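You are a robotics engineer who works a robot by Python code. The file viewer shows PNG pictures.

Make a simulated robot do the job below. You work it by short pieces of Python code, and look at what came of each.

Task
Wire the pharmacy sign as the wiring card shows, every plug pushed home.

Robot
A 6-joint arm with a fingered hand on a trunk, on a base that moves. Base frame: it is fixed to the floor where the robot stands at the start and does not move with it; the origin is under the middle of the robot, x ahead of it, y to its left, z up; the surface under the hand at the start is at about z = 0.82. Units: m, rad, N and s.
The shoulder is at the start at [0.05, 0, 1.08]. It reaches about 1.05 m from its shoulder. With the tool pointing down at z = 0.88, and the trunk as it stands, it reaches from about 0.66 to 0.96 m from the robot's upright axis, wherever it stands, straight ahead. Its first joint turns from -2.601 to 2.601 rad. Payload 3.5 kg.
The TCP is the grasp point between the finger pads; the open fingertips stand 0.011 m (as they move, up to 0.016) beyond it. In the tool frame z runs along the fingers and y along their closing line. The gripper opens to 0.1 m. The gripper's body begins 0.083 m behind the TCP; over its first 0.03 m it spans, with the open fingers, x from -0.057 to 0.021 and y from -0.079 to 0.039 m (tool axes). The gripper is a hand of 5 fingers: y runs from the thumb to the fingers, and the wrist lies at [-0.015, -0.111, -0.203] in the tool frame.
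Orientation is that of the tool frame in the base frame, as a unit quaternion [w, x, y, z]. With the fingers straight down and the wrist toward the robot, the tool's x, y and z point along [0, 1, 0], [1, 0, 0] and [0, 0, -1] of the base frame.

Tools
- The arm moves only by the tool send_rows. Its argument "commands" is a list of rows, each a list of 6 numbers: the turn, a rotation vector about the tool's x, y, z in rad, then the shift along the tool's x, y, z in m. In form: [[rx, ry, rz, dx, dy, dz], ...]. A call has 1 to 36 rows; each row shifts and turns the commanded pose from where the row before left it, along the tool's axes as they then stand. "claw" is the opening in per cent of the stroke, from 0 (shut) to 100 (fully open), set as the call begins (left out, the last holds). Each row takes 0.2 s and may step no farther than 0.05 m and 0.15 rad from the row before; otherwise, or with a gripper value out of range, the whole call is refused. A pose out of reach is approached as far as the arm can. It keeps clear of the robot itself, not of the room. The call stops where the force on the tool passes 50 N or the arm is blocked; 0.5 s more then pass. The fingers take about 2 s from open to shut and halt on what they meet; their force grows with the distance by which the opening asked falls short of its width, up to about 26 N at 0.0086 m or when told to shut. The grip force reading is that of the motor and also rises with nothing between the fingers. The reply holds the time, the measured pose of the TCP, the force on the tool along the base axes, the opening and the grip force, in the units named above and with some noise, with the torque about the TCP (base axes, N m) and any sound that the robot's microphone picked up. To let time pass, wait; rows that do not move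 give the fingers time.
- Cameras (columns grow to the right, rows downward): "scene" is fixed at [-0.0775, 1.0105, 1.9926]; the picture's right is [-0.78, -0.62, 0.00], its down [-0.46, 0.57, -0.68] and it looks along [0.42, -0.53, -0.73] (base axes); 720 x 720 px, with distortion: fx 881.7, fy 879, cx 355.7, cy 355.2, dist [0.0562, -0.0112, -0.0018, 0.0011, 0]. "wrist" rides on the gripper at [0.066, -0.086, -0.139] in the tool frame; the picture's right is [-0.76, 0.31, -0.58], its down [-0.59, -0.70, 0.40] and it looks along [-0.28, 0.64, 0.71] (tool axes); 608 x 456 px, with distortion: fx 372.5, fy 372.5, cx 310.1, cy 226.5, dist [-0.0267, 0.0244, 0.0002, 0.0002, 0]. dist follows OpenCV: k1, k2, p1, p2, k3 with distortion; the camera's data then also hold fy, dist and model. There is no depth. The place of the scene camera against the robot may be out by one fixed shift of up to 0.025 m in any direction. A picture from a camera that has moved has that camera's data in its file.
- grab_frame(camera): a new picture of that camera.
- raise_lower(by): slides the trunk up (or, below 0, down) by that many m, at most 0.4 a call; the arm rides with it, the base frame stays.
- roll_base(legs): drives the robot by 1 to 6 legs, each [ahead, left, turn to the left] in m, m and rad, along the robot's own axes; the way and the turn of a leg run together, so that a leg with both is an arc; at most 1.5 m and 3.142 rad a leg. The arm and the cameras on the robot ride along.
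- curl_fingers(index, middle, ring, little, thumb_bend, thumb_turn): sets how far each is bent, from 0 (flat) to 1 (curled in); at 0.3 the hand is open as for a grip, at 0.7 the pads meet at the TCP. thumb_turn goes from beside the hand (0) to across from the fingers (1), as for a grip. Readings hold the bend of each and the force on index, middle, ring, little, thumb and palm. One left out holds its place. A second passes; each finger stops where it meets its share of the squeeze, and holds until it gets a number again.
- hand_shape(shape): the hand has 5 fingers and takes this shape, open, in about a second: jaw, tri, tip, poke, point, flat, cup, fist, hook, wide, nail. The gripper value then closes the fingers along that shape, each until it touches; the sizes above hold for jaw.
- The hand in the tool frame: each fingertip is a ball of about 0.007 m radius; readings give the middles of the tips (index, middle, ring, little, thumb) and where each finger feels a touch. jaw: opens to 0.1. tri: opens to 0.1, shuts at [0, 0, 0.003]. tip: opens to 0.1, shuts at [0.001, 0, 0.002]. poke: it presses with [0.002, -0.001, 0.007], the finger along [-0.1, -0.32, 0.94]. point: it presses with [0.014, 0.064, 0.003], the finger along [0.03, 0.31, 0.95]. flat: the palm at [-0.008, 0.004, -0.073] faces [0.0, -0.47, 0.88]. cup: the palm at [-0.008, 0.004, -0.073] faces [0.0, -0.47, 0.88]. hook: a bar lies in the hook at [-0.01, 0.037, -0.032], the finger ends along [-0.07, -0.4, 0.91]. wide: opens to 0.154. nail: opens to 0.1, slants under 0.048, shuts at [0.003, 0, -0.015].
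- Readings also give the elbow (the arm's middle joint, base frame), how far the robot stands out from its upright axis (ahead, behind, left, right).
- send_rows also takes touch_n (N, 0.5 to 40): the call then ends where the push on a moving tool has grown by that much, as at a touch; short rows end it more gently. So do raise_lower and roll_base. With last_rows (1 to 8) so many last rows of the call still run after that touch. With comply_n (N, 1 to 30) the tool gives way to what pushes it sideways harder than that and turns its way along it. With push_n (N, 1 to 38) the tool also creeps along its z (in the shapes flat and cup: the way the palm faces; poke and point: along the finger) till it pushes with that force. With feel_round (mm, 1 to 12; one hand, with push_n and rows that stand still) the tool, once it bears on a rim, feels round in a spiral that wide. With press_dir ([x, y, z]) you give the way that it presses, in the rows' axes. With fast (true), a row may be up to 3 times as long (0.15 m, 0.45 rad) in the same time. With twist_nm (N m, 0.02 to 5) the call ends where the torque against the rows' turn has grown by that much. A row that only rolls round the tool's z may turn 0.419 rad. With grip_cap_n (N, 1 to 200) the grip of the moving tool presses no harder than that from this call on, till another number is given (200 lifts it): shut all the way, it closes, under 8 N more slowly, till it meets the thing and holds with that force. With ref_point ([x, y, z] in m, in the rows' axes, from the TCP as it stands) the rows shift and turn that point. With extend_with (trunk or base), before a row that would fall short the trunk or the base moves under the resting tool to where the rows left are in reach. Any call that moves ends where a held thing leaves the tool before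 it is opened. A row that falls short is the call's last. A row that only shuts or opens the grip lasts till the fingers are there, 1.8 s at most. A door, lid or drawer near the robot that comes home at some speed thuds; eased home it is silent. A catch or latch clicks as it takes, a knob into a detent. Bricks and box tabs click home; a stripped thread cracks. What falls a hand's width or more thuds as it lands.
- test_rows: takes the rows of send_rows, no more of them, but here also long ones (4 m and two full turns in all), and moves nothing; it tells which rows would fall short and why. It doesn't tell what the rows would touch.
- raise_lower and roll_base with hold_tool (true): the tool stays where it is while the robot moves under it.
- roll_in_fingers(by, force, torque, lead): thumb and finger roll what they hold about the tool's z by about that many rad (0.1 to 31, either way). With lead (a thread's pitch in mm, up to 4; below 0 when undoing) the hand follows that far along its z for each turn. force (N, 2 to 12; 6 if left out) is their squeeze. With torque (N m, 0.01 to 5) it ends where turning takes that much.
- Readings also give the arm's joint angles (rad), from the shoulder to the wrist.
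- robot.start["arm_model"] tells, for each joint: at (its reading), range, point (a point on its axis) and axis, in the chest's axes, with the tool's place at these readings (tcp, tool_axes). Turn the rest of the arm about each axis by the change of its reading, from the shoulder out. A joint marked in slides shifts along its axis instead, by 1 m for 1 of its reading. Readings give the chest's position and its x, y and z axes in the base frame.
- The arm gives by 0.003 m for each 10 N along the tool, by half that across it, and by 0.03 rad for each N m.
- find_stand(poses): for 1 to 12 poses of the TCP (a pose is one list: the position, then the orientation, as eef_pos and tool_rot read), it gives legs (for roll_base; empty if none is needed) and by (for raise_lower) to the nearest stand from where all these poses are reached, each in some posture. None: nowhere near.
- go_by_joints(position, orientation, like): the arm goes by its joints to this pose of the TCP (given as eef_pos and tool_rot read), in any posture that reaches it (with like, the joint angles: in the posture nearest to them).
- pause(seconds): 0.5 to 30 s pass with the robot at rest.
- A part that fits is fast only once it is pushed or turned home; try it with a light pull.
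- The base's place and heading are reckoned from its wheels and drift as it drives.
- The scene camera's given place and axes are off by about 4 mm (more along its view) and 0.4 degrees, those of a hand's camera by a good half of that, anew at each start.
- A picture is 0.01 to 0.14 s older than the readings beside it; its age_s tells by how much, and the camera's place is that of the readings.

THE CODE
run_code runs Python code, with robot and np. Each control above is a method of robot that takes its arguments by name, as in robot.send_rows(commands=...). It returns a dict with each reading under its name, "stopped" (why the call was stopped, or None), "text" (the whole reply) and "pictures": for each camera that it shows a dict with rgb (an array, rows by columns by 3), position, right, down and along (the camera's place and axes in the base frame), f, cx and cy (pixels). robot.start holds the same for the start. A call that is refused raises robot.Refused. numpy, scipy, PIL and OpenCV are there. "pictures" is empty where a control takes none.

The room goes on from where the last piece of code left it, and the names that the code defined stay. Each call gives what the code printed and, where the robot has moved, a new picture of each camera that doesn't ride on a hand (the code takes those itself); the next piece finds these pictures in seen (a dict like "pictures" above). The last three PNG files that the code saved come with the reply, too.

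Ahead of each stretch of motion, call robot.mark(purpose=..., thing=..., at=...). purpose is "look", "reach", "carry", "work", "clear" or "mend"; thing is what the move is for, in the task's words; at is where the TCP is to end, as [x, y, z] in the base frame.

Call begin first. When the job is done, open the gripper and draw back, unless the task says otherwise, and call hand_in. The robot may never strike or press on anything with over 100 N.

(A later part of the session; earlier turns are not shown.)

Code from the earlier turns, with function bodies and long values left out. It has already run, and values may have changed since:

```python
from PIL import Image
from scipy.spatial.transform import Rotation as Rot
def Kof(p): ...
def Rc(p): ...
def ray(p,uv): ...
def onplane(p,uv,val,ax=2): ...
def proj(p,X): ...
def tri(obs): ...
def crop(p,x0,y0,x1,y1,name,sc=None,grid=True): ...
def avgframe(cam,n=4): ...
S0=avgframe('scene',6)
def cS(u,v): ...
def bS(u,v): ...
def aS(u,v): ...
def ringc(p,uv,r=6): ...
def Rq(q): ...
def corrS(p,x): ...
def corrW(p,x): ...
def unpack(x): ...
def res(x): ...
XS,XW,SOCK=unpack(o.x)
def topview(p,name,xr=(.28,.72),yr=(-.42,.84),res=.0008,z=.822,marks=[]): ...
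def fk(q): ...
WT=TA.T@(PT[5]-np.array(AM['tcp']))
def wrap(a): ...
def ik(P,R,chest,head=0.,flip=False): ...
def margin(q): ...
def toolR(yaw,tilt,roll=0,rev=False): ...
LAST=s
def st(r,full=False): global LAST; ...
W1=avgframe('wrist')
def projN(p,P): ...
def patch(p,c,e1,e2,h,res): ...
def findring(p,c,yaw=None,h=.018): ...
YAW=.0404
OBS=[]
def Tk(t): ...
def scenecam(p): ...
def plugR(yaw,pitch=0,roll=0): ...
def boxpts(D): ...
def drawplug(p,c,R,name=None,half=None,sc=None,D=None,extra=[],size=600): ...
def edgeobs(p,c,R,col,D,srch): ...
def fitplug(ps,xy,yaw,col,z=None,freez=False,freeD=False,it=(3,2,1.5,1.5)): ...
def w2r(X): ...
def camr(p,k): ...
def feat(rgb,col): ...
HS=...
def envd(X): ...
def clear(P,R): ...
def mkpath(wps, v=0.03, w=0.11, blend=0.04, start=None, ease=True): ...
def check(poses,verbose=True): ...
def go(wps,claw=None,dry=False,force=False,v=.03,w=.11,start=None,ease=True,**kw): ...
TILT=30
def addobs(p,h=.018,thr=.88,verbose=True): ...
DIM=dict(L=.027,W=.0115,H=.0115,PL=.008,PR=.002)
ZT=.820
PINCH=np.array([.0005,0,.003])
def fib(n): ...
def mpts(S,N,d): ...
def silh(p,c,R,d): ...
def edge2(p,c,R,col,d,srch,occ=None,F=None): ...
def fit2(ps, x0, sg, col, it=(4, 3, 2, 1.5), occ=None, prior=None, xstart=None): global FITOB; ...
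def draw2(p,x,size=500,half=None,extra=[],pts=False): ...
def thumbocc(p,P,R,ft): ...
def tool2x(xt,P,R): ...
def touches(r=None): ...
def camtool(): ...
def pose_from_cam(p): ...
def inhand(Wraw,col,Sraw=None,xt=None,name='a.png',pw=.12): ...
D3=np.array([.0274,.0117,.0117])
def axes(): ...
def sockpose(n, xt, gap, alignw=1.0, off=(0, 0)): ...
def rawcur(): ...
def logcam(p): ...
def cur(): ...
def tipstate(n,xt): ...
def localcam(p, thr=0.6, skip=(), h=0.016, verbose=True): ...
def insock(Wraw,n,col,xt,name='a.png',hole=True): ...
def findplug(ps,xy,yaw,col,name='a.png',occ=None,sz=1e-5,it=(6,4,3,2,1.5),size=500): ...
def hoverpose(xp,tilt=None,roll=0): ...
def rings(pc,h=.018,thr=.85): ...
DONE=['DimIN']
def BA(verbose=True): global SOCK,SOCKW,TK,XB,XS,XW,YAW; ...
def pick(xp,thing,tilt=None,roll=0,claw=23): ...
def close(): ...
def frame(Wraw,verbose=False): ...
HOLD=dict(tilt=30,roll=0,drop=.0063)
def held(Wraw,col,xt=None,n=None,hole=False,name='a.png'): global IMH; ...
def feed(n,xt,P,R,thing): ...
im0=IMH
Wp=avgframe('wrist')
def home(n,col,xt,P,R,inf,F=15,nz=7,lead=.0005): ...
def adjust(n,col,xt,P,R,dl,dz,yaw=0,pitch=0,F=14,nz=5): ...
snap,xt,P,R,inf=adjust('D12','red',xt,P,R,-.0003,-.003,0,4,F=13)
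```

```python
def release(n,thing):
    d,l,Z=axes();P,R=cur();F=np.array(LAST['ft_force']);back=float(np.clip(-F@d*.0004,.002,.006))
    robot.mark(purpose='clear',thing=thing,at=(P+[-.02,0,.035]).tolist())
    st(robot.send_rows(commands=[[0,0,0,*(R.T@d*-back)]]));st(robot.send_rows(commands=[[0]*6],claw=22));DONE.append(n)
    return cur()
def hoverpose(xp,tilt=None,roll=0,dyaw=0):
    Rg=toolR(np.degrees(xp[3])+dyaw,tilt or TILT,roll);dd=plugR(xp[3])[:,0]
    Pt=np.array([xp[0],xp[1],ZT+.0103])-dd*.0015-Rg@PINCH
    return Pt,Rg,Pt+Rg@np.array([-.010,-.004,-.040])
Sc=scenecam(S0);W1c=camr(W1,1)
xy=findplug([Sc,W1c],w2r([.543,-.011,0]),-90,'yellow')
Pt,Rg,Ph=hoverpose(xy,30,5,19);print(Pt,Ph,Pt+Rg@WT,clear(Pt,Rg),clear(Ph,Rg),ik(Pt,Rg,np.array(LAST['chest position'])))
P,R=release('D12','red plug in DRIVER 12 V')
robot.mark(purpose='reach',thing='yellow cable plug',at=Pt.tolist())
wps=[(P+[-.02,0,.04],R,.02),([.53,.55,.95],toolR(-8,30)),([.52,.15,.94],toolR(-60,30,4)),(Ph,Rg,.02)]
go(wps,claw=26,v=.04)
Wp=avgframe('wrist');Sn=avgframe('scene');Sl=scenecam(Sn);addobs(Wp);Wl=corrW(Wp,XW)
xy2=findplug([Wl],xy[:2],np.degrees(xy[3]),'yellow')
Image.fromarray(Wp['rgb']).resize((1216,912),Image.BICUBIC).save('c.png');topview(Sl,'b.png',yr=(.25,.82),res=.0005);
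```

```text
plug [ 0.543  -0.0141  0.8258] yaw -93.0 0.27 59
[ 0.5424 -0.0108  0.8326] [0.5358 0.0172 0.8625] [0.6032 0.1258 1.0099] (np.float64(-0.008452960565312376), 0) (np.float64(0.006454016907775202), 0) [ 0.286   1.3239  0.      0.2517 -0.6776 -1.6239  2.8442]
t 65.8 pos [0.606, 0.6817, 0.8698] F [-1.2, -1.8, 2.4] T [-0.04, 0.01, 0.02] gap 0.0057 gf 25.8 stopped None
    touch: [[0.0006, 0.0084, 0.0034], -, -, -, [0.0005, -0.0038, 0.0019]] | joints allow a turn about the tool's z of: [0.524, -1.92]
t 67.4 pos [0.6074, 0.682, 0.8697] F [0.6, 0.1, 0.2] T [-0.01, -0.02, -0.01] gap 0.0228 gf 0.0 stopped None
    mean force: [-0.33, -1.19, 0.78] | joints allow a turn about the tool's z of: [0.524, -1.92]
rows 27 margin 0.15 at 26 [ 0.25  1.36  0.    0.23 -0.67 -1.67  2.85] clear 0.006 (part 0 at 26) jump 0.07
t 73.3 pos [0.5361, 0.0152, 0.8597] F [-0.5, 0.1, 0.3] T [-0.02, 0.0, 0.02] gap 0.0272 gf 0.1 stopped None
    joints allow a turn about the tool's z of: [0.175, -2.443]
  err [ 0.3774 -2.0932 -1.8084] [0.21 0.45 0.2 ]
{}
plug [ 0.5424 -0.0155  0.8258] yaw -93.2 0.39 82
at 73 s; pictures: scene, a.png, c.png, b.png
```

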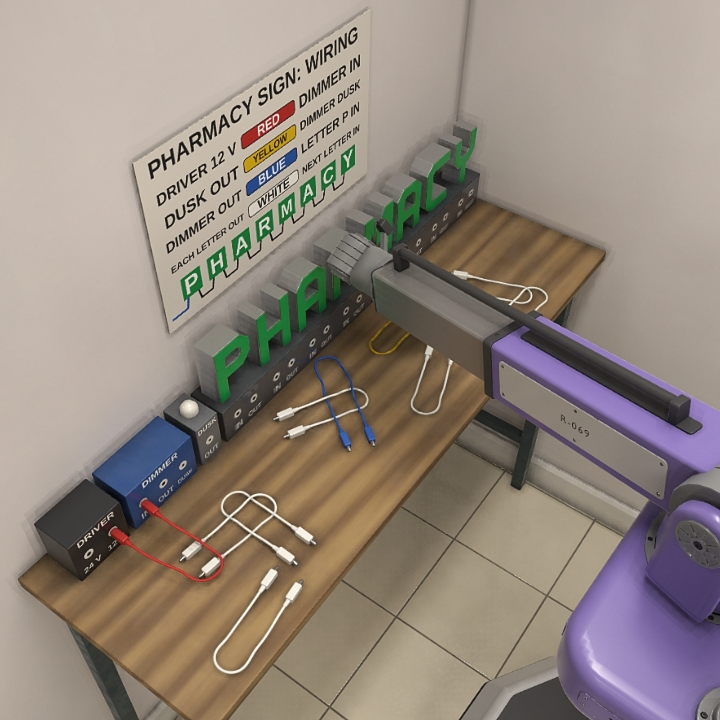

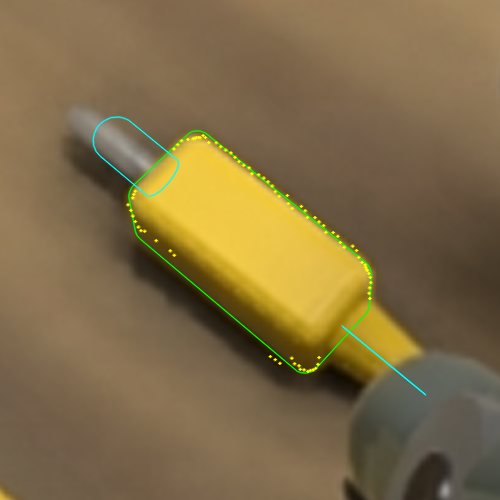

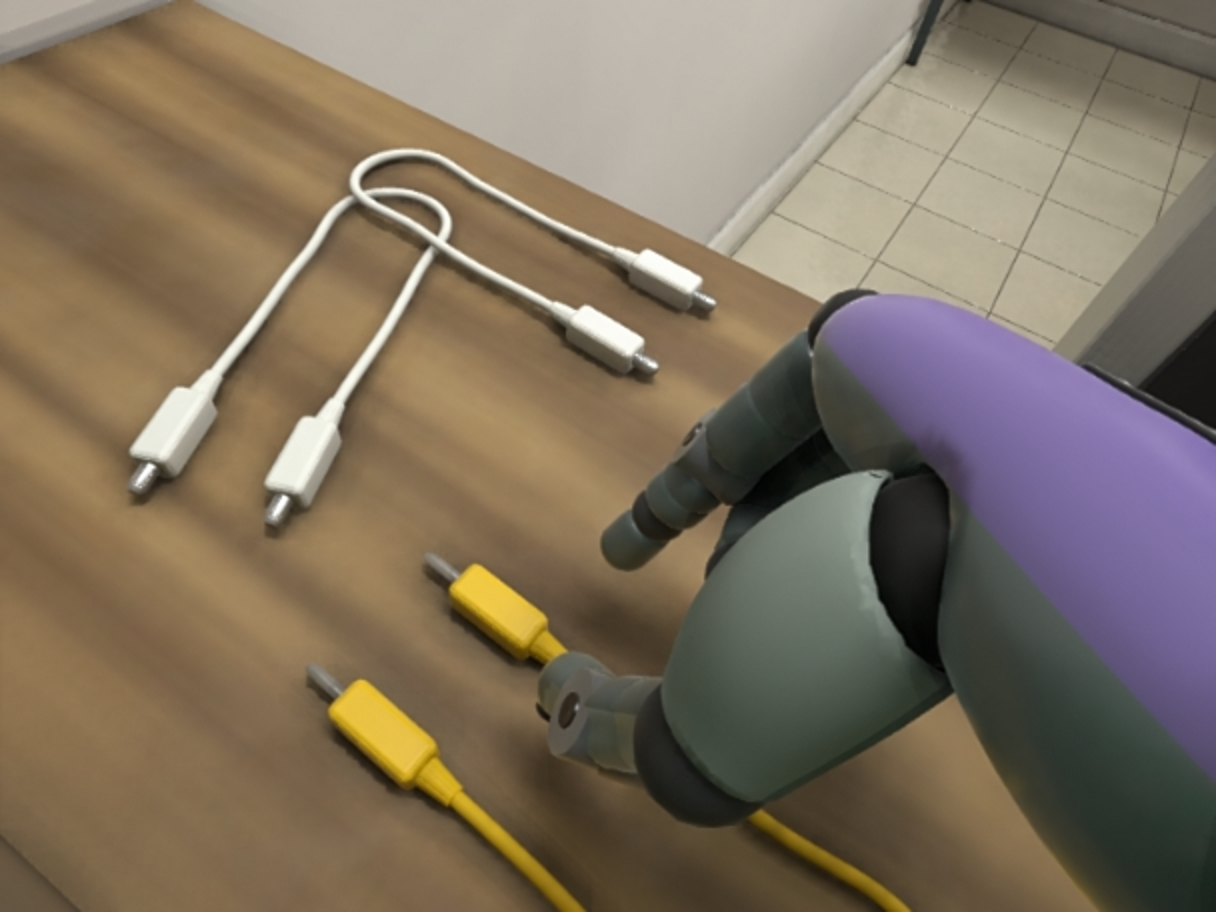

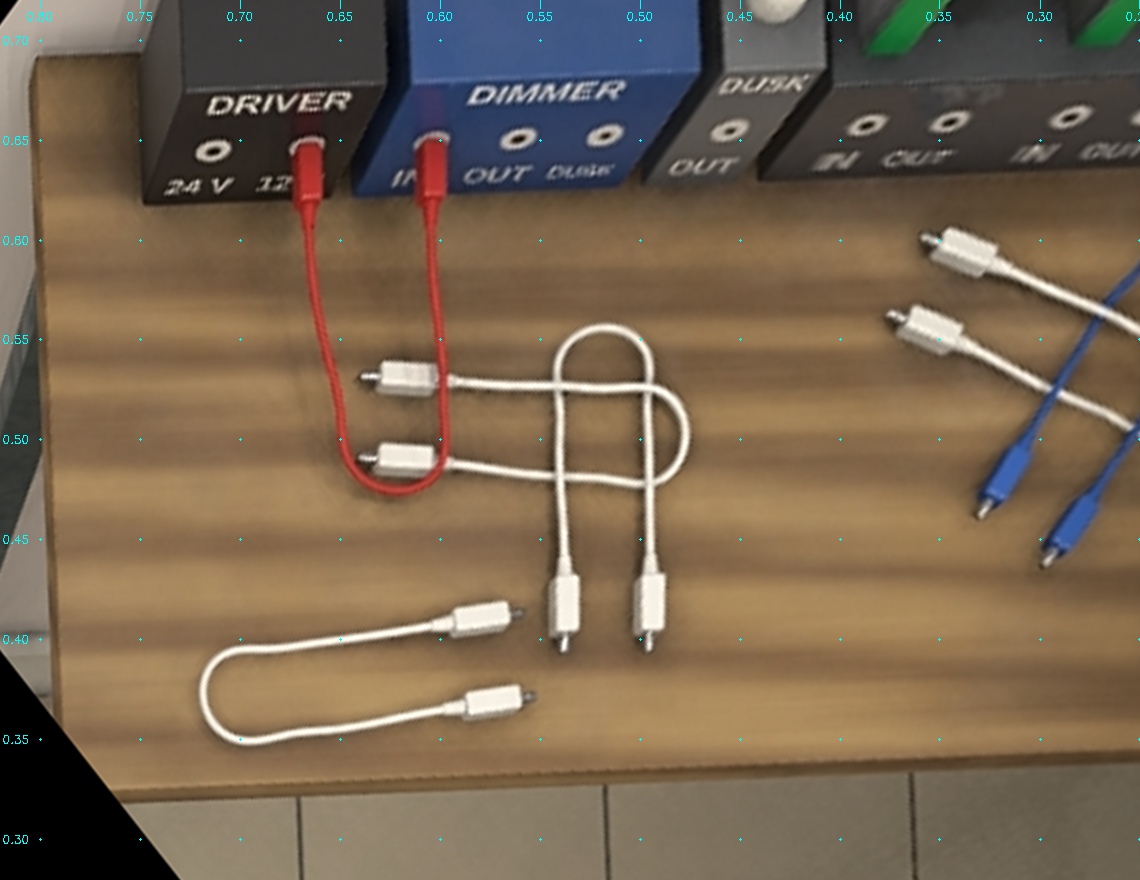

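```python
def feat(rgb,col):
    f=rgb.astype('f4');r,g,b=f[...,0],f[...,1],f[...,2]
    if col=='white':return np.clip(np.minimum(b-.5*r,(b-70)*.9),-20,62)*2
    if col=='yellow':return np.clip(np.log((g+10)/(b+10)),.3,1.05)*130
    if col=='blue':return np.clip(np.log((b+10)/(r+10)),-.1,.65)*130
    return np.clip(r-1.35*g,-30,70)*1.5
DIM['PL']=.014;DIM['PR']=.0018
ims=[]
for c in [(.5424,-.0155),(.586,-.018)]:
    x,e,n=fit2([Wl,Sc,W1c],[*c,.8258,np.radians(-93),0,0,*D3],[.01,.01,1e-5,.3,1e-4,1e-4,.01,.01,.002],'yellow');print(x,np.degrees(x[3]),e,n);ims.append(draw2(Wl,x,600,pts=True,half=55))
Image.fromarray(np.hstack(ims)).save('a.png')
e1=np.array([np.sin(YAW),-np.cos(YAW),0]);e2=np.array([0,0,-1.]);Wq=corrW(OBS[4]['p'],XW)
Image.fromarray(np.hstack([patch(p,SOCK[n],e1,e2,.015,.0001) for p,n in[(Wq,'D12'),(Wq,'DimOUT'),(Wq,'DimDUSK'),(Sl,'DuskOUT'),(Sl,'Pin')]])).save('b.png')
```

```text
[ 0.5428 -0.015   0.8258 -1.6003 -0.     -0.      0.0272  0.0121  0.0151] -91.6893261957351 0.14 171
[ 0.585  -0.0162  0.8258 -1.6045 -0.      0.      0.0266  0.0125  0.0159] -91.92901628616356 0.17 181
at 73 s; pictures: a.png, b.png
```

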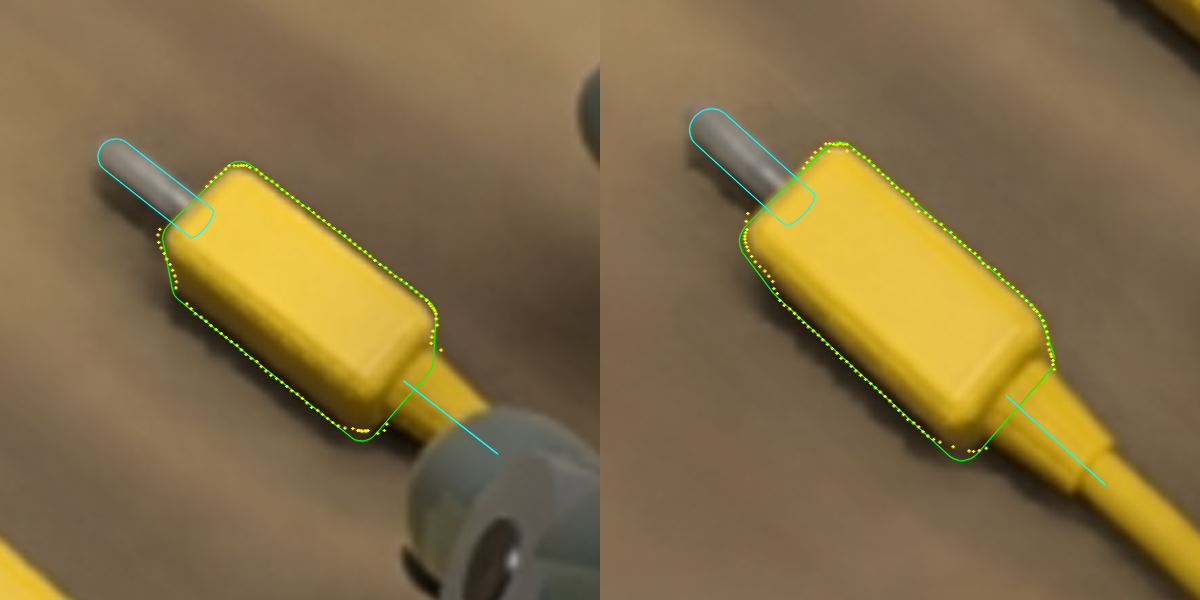

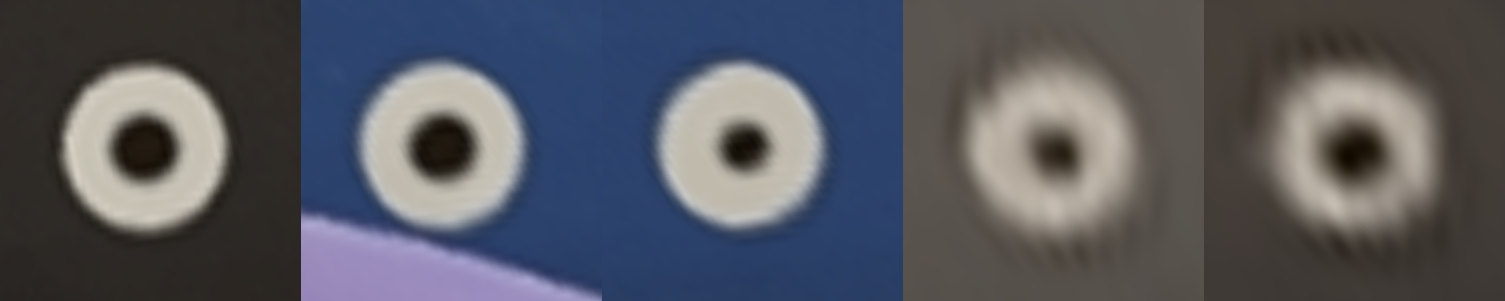

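```python
def feat(rgb,col):
    f=rgb.astype('f4');r,g,b=f[...,0],f[...,1],f[...,2]
    if col=='white':return np.clip(np.minimum(b-.5*r,(b-70)*.9),-20,62)*2
    if col=='yellow':return np.clip(np.log((g+10)/(b+10)),.45,1.2)*65+np.clip(g-b,45,110)*.9
    if col=='blue':return np.clip(np.log((b+10)/(r+10)),0,.75)*65+np.clip(b-r,0,70)*.9
    return np.clip(r-1.35*g,-30,70)*1.5
def pick(xp,thing,tilt=None,roll=0,dyaw=0,claw=23,name='a.png'):
    Pt,Rg,_=hoverpose(xp,tilt,roll,dyaw);robot.mark(purpose='reach',thing=thing,at=Pt.tolist())
    go([(Pt+[0,0,.016],Rg,.005),(Pt+[0,0,-.005],Rg,.003)],claw=claw,ease=False,touch_n=2.0,force=True)
    Wp=avgframe('wrist',2);P,R=cur();Wl=corrW(Wp,XW)
    im=draw2(Wl,xp,500,half=60);z=(P[2]+LAST['eef_pos'][2])/2;print(LAST['finger forces'],'TCP z %.4f'%z)
    ok=z<.8348 and close()
    Wp=avgframe('wrist',2);Image.fromarray(np.hstack([im,draw2(corrW(Wp,XW),xp,500,half=60)])).save(name)
    return ok
xy2=findplug([Wl],xy2[:2],-92,'yellow',None)
ok=pick(xy2,'yellow cable plug',30,5,19,claw=26)
if ok:
    P,R=cur();robot.mark(purpose='carry',thing='yellow plug to DIMMER DUSK',at=(SOCK['DimDUSK']-[.016,0,-.006]).tolist())
    go([(P+[-.004,0,.035],R)],v=.012)
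    Wp=avgframe('wrist');xt,P,R,_=held(Wp,'yellow',None,None,False,'b.png')
```

```text
plug [ 0.5425 -0.0154  0.8258] yaw -93.2 0.4 105
rows 14 margin 0.15 at 13 [ 0.29  1.32  0.    0.25 -0.68 -1.62  2.85] clear -0.008 (part 0 at 13) jump 0.01
t 76.6 pos [0.5424, -0.0115, 0.8335] F [-0.4, 0.2, -0.3] T [0.02, -0.03, -0.04] gap 0.0284 gf 0.0 stopped stopped in row 14: the force on the tool changed by as much as was asked; the commanded pose now lies on the row's line, as far along as the tool got
    joints allow a turn about the tool's z of: [0.175, -2.443] | stopped in row 14: the force on the tool changed by as much as was asked; the commanded pose now lies on the row's line, as far along as the tool got
  err [ 0.8836 -0.0053  5.3266] [ 0.15 -0.24 -0.1 ]
[0.3, 0.1, 0.0, 0.1, 0.0, 0.0] TCP z 0.8332
t 79.0 pos [0.5427, -0.0113, 0.8318] F [-0.1, 1.1, 1.8] T [-0.01, 0.01, -0.01] gap 0.0149 gf 25.8 stopped None
    touch: [[0.0016, 0.0093, 0.0027], -, -, -, [0.0008, -0.0032, 0.0007]] | joints allow a turn about the tool's z of: [0.175, -2.443]
[23.0, 0.1, 0.0, 0.1, 23.7, 0.1] [0.0003, 0.0132, 0.0035] [0.0012, -0.0075, 0.0002]
rows 6 margin 0.15 at 0 [ 0.29  1.33  0.    0.25 -0.67 -1.63  2.85] clear -0.009 (part 0 at 0) jump 0.01
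Traceback (most recent call last):
  File "code33", line 19, in <module>
    go([(P+[-.004,0,.035],R)],v=.012)
    ~~^^^^^^^^^^^^^^^^^^^^^^^^^^^^^^^
  File "code10", line 41, in go
    if not(ok or force):raise Exception('path check failed')
                        ^^^^^^^^^^^^^^^^^^^^^^^^^^^^^^^^^^^^
Exception: path check failed
at 79 s; pictures: scene, a.png
```

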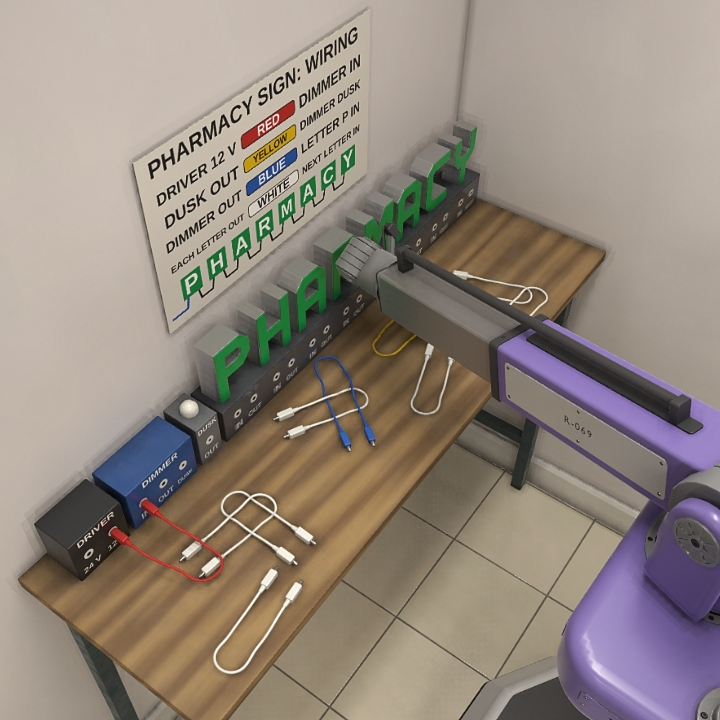

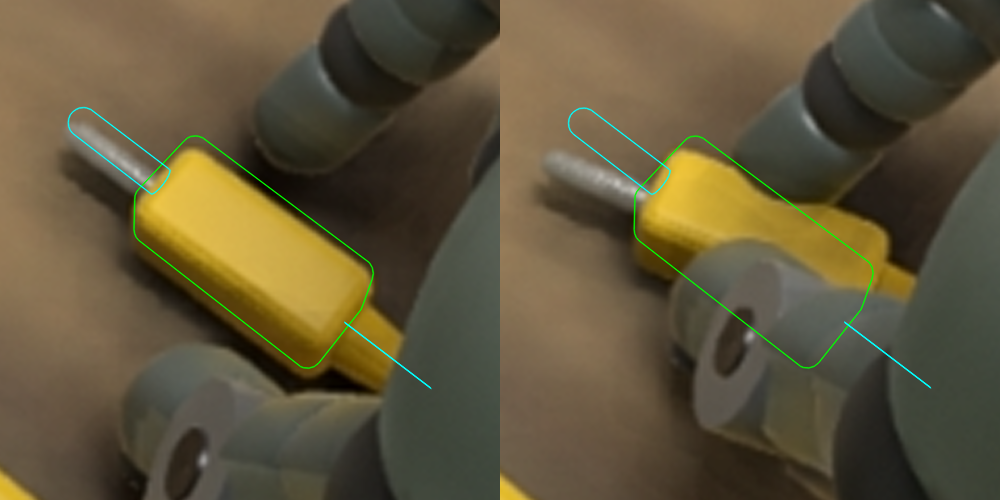

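```python
HS[0]=((-.015,-.111,-.203),.047)
XT0=(toolR(0,30).T@np.array([.003,-.002,-.0065]),toolR(0,TILT).T)
Pp,Rp=sockpose('DimDUSK',XT0,.016,0);P,R=cur()
wps=[(P+[-.004,0,.03],R,.012),([.535,-.015,.94],toolR(-60,30,2),.03),([.57,-.02,1.08],toolR(-35,30),.035),([.585,.01,1.21],toolR(-15,30),.035),([.595,.33,1.21],toolR(0,30),.035),([.61,.41,1.16],toolR(0,30),.018),([.605,.415,1.085],toolR(0,30),.016),([.555,.48,.99],toolR(2,30),.025),(Pp+[-.025,-.01,.03],Rp,.025),(Pp,Rp,.012)]
go(wps)
Wp=avgframe('wrist');Sn=avgframe('scene');Sl=scenecam(Sn);addobs(Wp);xt,P,R,inf=held(Wp,'yellow',XT0,'DimDUSK',False,'b.png')
Image.fromarray(Wp['rgb']).resize((1216,912),Image.BICUBIC).save('c.png')
```

```text
rows 48 margin 0.16 at 0 [ 0.29  1.33  0.    0.25 -0.67 -1.63  2.85] clear 0.002 (part 0 at 0) jump 0.11
t 84.5 pos [0.5931, 0.3309, 1.2033] F [-0.1, -0.5, -0.1] T [0.0, 0.0, 0.0] gap 0.0146 gf 26.2 stopped None
    touch: [[0.0021, 0.0085, 0.0028], -, -, -, [0.0012, -0.0036, 0.0013]] | joints allow a turn about the tool's z of: [1.047, -4.363]
t 89.4 pos [0.5617, 0.5321, 0.8881] F [-0.3, -0.8, 0.6] T [0.02, 0.01, 0.03] gap 0.0038 gf 0.0 stopped stopped in row 23: the held thing left the tool; the commanded pose is now the measured one
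    joints allow a turn about the tool's z of: [0.873, -1.745] | heard: thud | stopped in row 23: the held thing left the tool; the commanded pose is now the measured one
  err [-15.619   -2.4797  17.9174] [0.01 0.12 0.06]
{'DimOUT': [-4.4, 2.6], 'DimDUSK': [-3.7, 1.6], 'DuskOUT': [-3.1, 1.1], 'Pin': [-2.6, 0.7], 'Pout': [-2.5, 0.6]}
BA 19.4 195 XW [-2.1656 -0.6753 -0.696   2.2058  0.0734  1.0275] row [0.6297 0.4112 0.0393 0.8651 0.0979 0.04  ] T [ 0.7573 -1.5866 -0.1035] yaw 2.25 d [ 1.3033 -0.5852  0.531   0.0728  0.5208  0.2155]
Traceback (most recent call last):
  File "code34", line 6, in <module>
    Wp=avgframe('wrist');Sn=avgframe('scene');Sl=scenecam(Sn);addobs(Wp);xt,P,R,inf=held(Wp,'yellow',XT0,'DimDUSK',False,'b.png')
                                                                                    ~~~~^^^^^^^^^^^^^^^^^^^^^^^^^^^^^^^^^^^^^^^^^
  File "code28", line 6, in held
    Wl,P,R=frame(Wraw);t=touches();ft=LAST['fingertips'];mid=(np.array(t[0])+t[4])/2;d,l,Z=axes();B=np.array([d,l,Z])
                                                              ~~~~~~~~~~~~~~^~~~~
TypeError: unsupported operand type(s) for +: 'NoneType' and 'NoneType'
at 89 s; pictures: scene
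```

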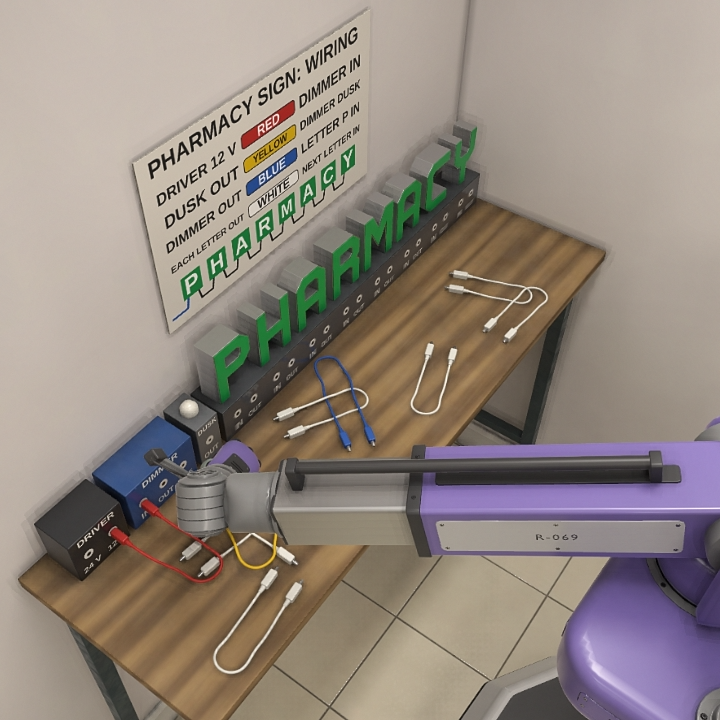

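```python
Image.fromarray(Wp['rgb']).resize((1216,912),Image.BICUBIC).save('c.png');crop(Sn,160,430,330,600,'b.png',7)
Wl=corrW(Wp,XW);topview(Wl,'a.png',xr=(.36,.66),yr=(.32,.70),res=.0003,z=.826);print(LAST['text'])
```

```text
clock: 89.4
eef_pos: [0.5617, 0.5321, 0.8881]
tool_rot: [-0.005, 0.966, 0.019, 0.257]
ft_force: [-0.3, -0.8, 0.6]
torque: [0.02, 0.01, 0.03]
finger_gap: 0.0038
grasp_force: 0.0
shape: tip
bend: [0.7, 0.93, 0.94, 0.96, 0.7, 1.0]
finger forces: [0.0, 0.1, 0.1, 0.0, 0.1, 0.0]
fingertips: [[0.0017, 0.0095, 0.0016], [-0.0087, -0.0119, -0.0344], [-0.0248, -0.0173, -0.0409], [-0.0332, -0.0161, -0.0487], [0.0023, -0.0059, 0.0037]]
joint angles: [-0.543, 1.36, 0.0, 0.141, -0.826, -1.367, 2.435]
elbow: [0.3602, 0.587, 1.0785]
joints allow a turn about the tool's z of: [0.873, -1.745]
trunk travel left (down, up): [-0.683, 0.027]
robot x, y, heading: [-0.1253, 0.327, 0.004]
stands out: [0.703, 0.325, 0.379, 0.31]
chest position: [-0.1256, 0.3262, 1.1876]
chest axes: [[1.0, -0.0006, -0.0006], [0.0006, 1.0, -0.0013], [0.0006, 0.0013, 1.0]]
heard: thud
stopped in row 23: the held thing left the tool; the commanded pose is now the measured one
at 89 s; pictures: c.png, b.png, a.png
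```

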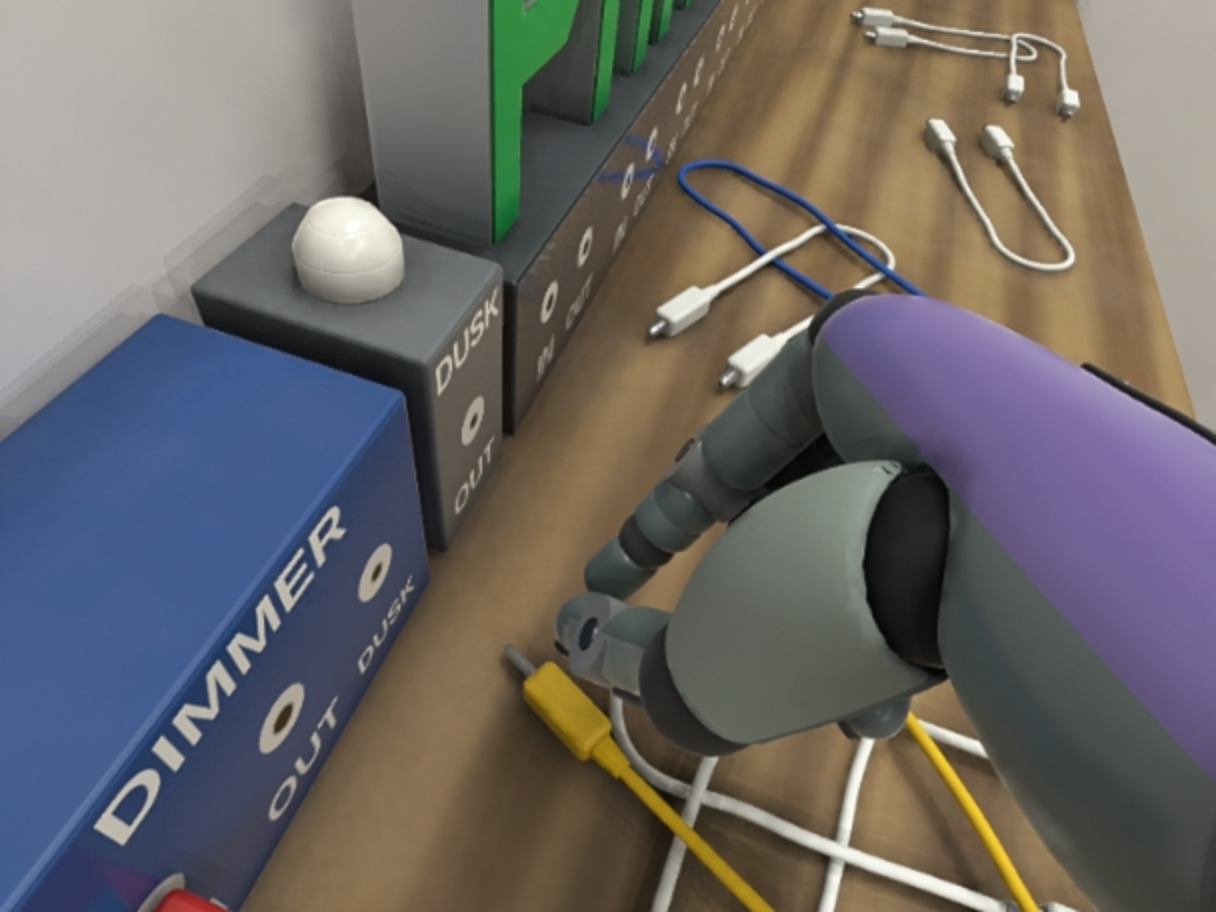

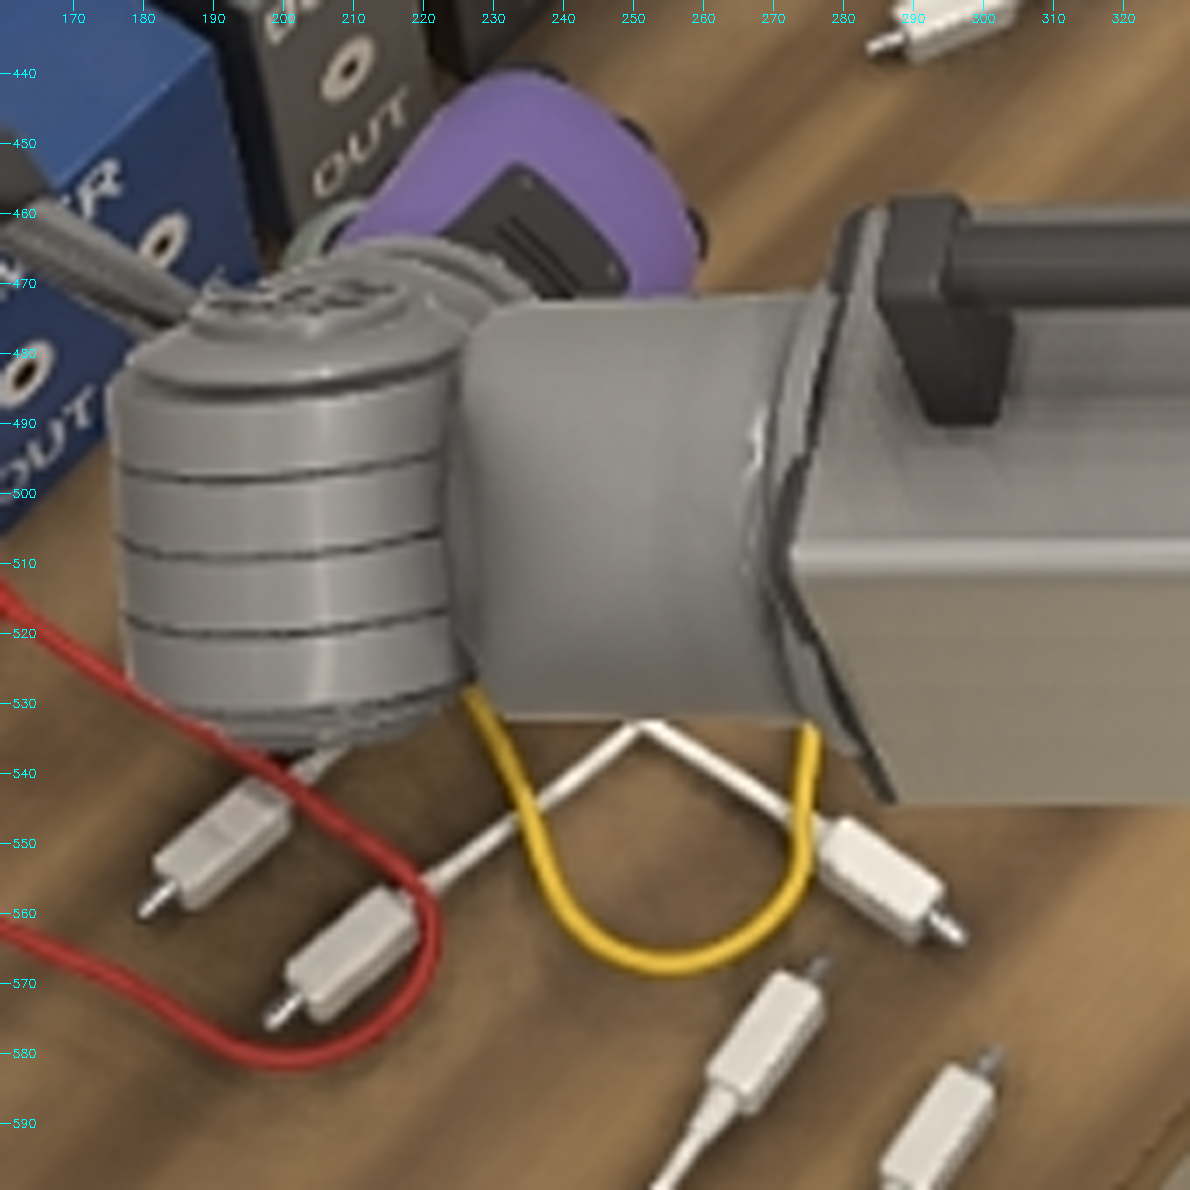

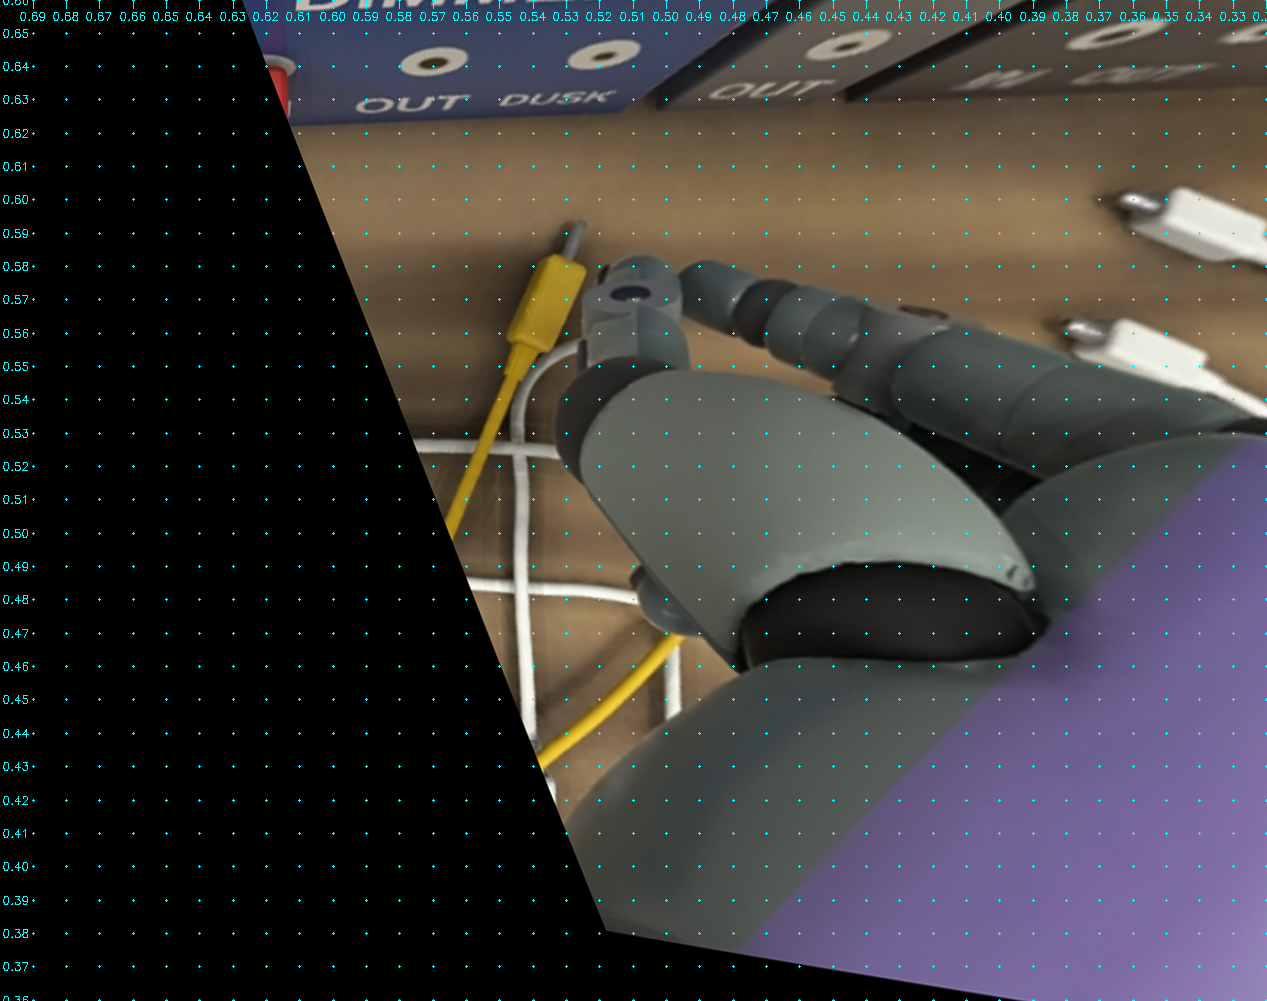

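```python
Wl,P,R=frame(Wp)
x,e,n=fit2([Wl],[.569,.536,.8258,np.radians(-22),0,0,*D3],[.01,.01,.002,.3,.1,.3,1e-6,1e-6,1e-6],'yellow');print(x[:3],np.degrees(x[3:6]),e,n)
im=draw2(Wl,x,600,pts=True)
xy3=findplug([corrW(Wp,XW)],(.569,.536),-22,'yellow',None)
Image.fromarray(np.hstack([im,draw2(corrW(Wp,XW),xy3,600,pts=True)])).save('b.png')
```

```text
[0.5681 0.5332 0.8206] [-24.8419   1.5945  -9.921 ] 0.12 101
plug [0.5685 0.5357 0.8258] yaw -26.0 0.21 76
at 89 s; pictures: b.png
```

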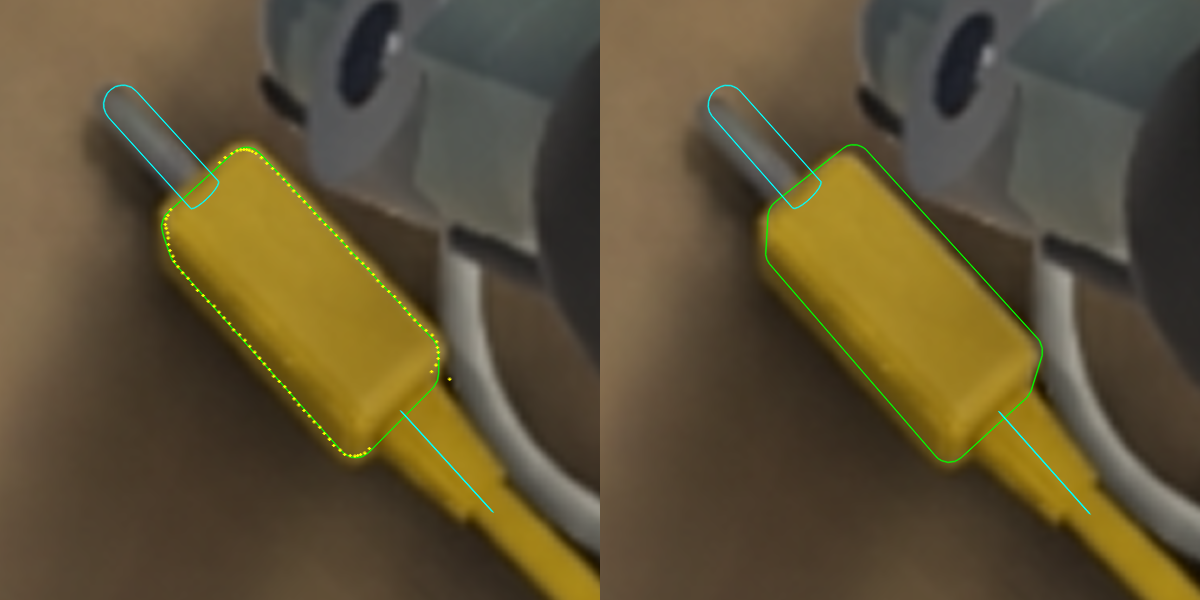

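```python
def feat(rgb,col):
    f=rgb.astype('f4');r,g,b=f[...,0],f[...,1],f[...,2]
    if col=='white':return np.clip(np.minimum(b-.5*r,(b-70)*.9),-20,62)*2
    if col=='yellow':return np.clip(np.log((g+10)/(b+10)),.3,1.15)*65+np.clip(g-b,20,100)*.8
    if col=='blue':return np.clip(np.log((b+10)/(r+10)),-.1,.7)*65+np.clip(b-r,-10,65)*.8
    return np.clip(r-1.35*g,-30,70)*1.5
x,e,n=fit2([corrW(Wp,XW)],[.5685,.536,.8258,np.radians(-25),0,0,*D3],[.01,.01,1e-5,.3,1e-4,1e-4,.003,.003,1e-6],'yellow');print(x,np.degrees(x[3]),e,n)
xy3=x.copy();xy3[:2]+=plugR(x[3])[:2,0]*.001
Pt,Rg,Ph=hoverpose(xy3)
robot.mark(purpose='mend',thing='dropped yellow plug',at=Pt.tolist())
go([(Pt+[-.003,0,.028],Rg)],claw=23,v=.015)
Wp=avgframe('wrist');Wl=corrW(Wp,XW);P,R=cur();Image.fromarray(draw2(Wl,x,600,half=70)).save('c.png')
def pick(xp,thing,tilt=None,roll=0,dyaw=0,claw=23,name='a.png',purpose='reach'):
    Pt,Rg,_=hoverpose(xp,tilt,roll,dyaw);robot.mark(purpose=purpose,thing=thing,at=Pt.tolist())
    go([(Pt+[0,0,.016],Rg,.005),(Pt+[0,0,-.005],Rg,.003)],claw=claw,ease=False,touch_n=2.0,force=True)
    Wp=avgframe('wrist',2);P,R=cur();Wl=corrW(Wp,XW)
    im=draw2(Wl,xp,500,half=60);z=(P[2]+LAST['eef_pos'][2])/2;print(LAST['finger forces'],'TCP z %.4f'%z)
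    ok=z<.8342 and close()
    Wp=avgframe('wrist',2);Image.fromarray(np.hstack([im,draw2(corrW(Wp,XW),xp,500,half=60)])).save(name)
    return ok
ok=pick(xy3,'dropped yellow plug',purpose='mend')
if ok:
    P,R=cur();Pp,Rp=sockpose('DimDUSK',XT0,.014,0);robot.mark(purpose='carry',thing='yellow plug to DIMMER DUSK',at=Pp.tolist())
    go([(P+[0,0,.02],R,.01),(Pp,Rp,.012)],w=.08)
    print(LAST['finger forces'],LAST['fingertips'][0],LAST['fingertips'][4])
    Wp=avgframe('wrist');addobs(Wp);xt,P,R,inf=held(Wp,'yellow',XT0,'DimDUSK',False,'b.png')
```

```text
[ 0.5687  0.5366  0.8258 -0.4379 -0.     -0.      0.0272  0.011   0.0117] -25.087678700393163 0.12 96
rows 7 margin 0.22 at 6 [-0.55  1.34  0.    0.22 -0.73 -1.69  2.78] clear 0.037 (part 7 at 6) jump 0.08
t 91.1 pos [0.5619, 0.5367, 0.8584] F [0.7, -0.6, -0.2] T [0.03, 0.01, 0.01] gap 0.0223 gf 0.0 stopped None
    joints allow a turn about the tool's z of: [0.175, -2.269]
  err [ 0.1039 -2.3652 -2.5259] [-0.31 -0.13 -0.17]
rows 10 margin 0.19 at 9 [-0.55  1.3   0.    0.23 -0.73 -1.66  2.81] clear 0.004 (part 7 at 9) jump 0.01
t 93.8 pos [0.5669, 0.5394, 0.8323] F [1.1, 0.4, 1.9] T [-0.07, 0.01, 0.0] gap 0.0226 gf 0.1 stopped stopped in row 10: the force on the tool changed by as much as was asked; the commanded pose now lies on the row's line, as far along as the tool got
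    joints allow a turn about the tool's z of: [0.175, -2.269] | stopped in row 10: the force on the tool changed by as much as was asked; the commanded pose now lies on the row's line, as far along as the tool got
  err [0.665  0.3961 4.8818] [ 0.16 -0.15 -0.09]
[0.0, 0.1, 0.0, 0.1, 0.0, 0.1] TCP z 0.8324
t 98.0 pos [0.5653, 0.5389, 0.8319] F [1.3, -1.2, 4.4] T [0.03, 0.02, -0.02] gap 0.0161 gf 26.2 stopped None
    touch: [[0.0026, 0.0151, 0.0029], -, -, -, [-0.0005, 0.0035, 0.0027]] | joints allow a turn about the tool's z of: [0.175, -2.269]
[22.7, 0.0, 0.0, 0.0, 25.9, 0.0] [0.0024, 0.0175, 0.0038] [-0.0013, -0.0017, 0.0013]
rows 11 margin 0.19 at 0 [-0.55  1.31  0.    0.23 -0.73 -1.66  2.81] clear 0.010 (part 7 at 0) jump 0.06
t 100.6 pos [0.5823, 0.5382, 0.8692] F [0.5, -0.1, -1.0] T [0.02, -0.01, 0.02] gap 0.0158 gf 25.9 stopped None
    touch: [[0.0004, 0.0138, 0.0033], -, -, -, [-0.0033, 0.0025, 0.0013]] | joints allow a turn about the tool's z of: [0.873, -1.745]
  err [-0.5735 -1.1149 -1.3636] [-0.23  0.4  -0.05]
[20.8, 0.1, 0.1, 0.0, 20.9, 0.1] [0.0025, 0.0166, 0.0019] [-0.006, -0.0008, 0.0]
{'DimOUT': [4.0, -3.9], 'DimDUSK': [3.2, -2.9], 'DuskOUT': [2.5, -1.8], 'Pin': [2.2, -1.5]}
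BA 21.1 209 XW [-2.2011 -0.4634 -0.8328  2.2965  0.1976  1.1871] row [0.6297 0.411  0.0392 0.8651 0.0979 0.04  ] T [ 0.5736 -1.6493 -0.1788] yaw 2.23 d [-1.0906  0.9526 -0.5888 -0.1751 -0.3551 -0.1304]
in hand [ 0.9 -7.2 -6.7] ypr [ 12.6 -17.2  -2.1] mid [-0.1 -8.1 -2.7] fit 0.51 72
  vs socket: centre [-43.8  -4.7  -1.8] tip [-18.    1.1 -10.2] front gap 31.0 yaw,pitch [ 11.9 -17.3]
at 101 s; pictures: scene, c.png, a.png, b.png
```

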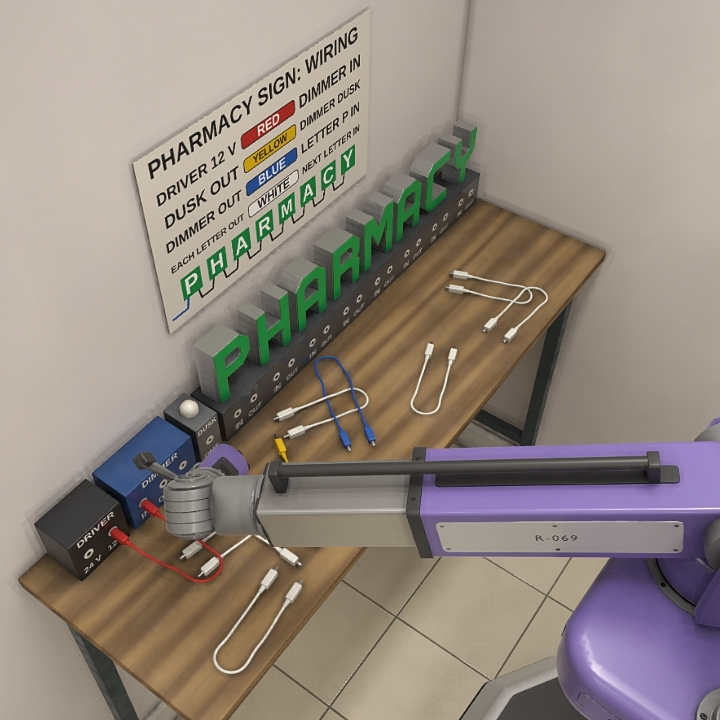

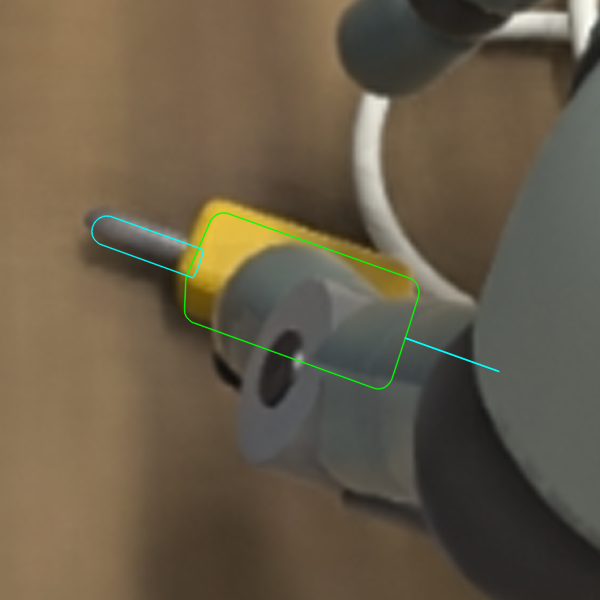

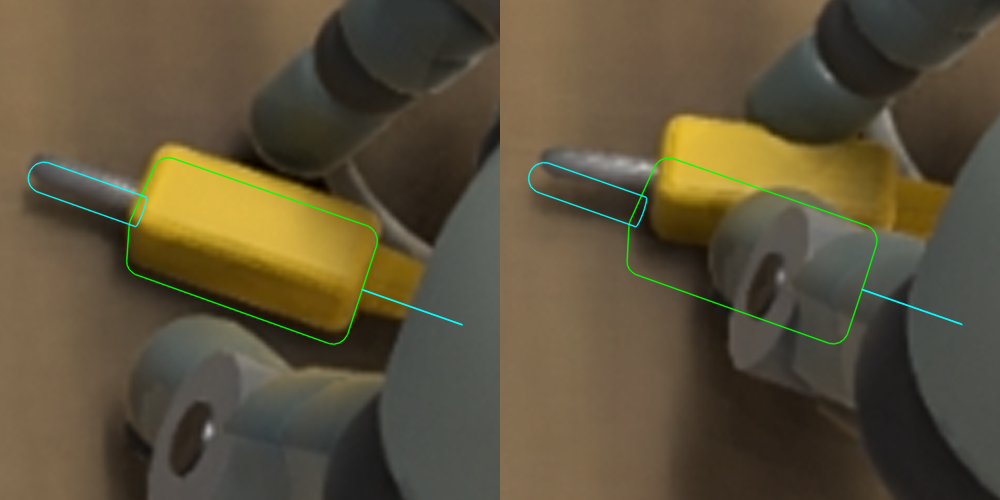

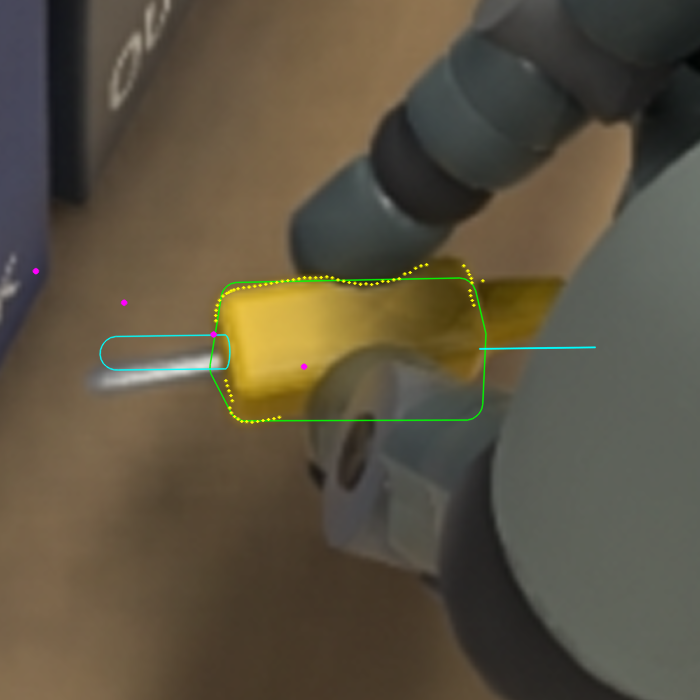

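```python
g=robot.grab_frame(camera='wrist');print(g['text']);Wp=g['pictures']['wrist'];Image.fromarray(Wp['rgb']).resize((1216,912),Image.BICUBIC).save('c.png');crop(Wp,225,235,365,345,'b.png',8)
```

```text
taken
at 102 s; pictures: c.png, b.png
```

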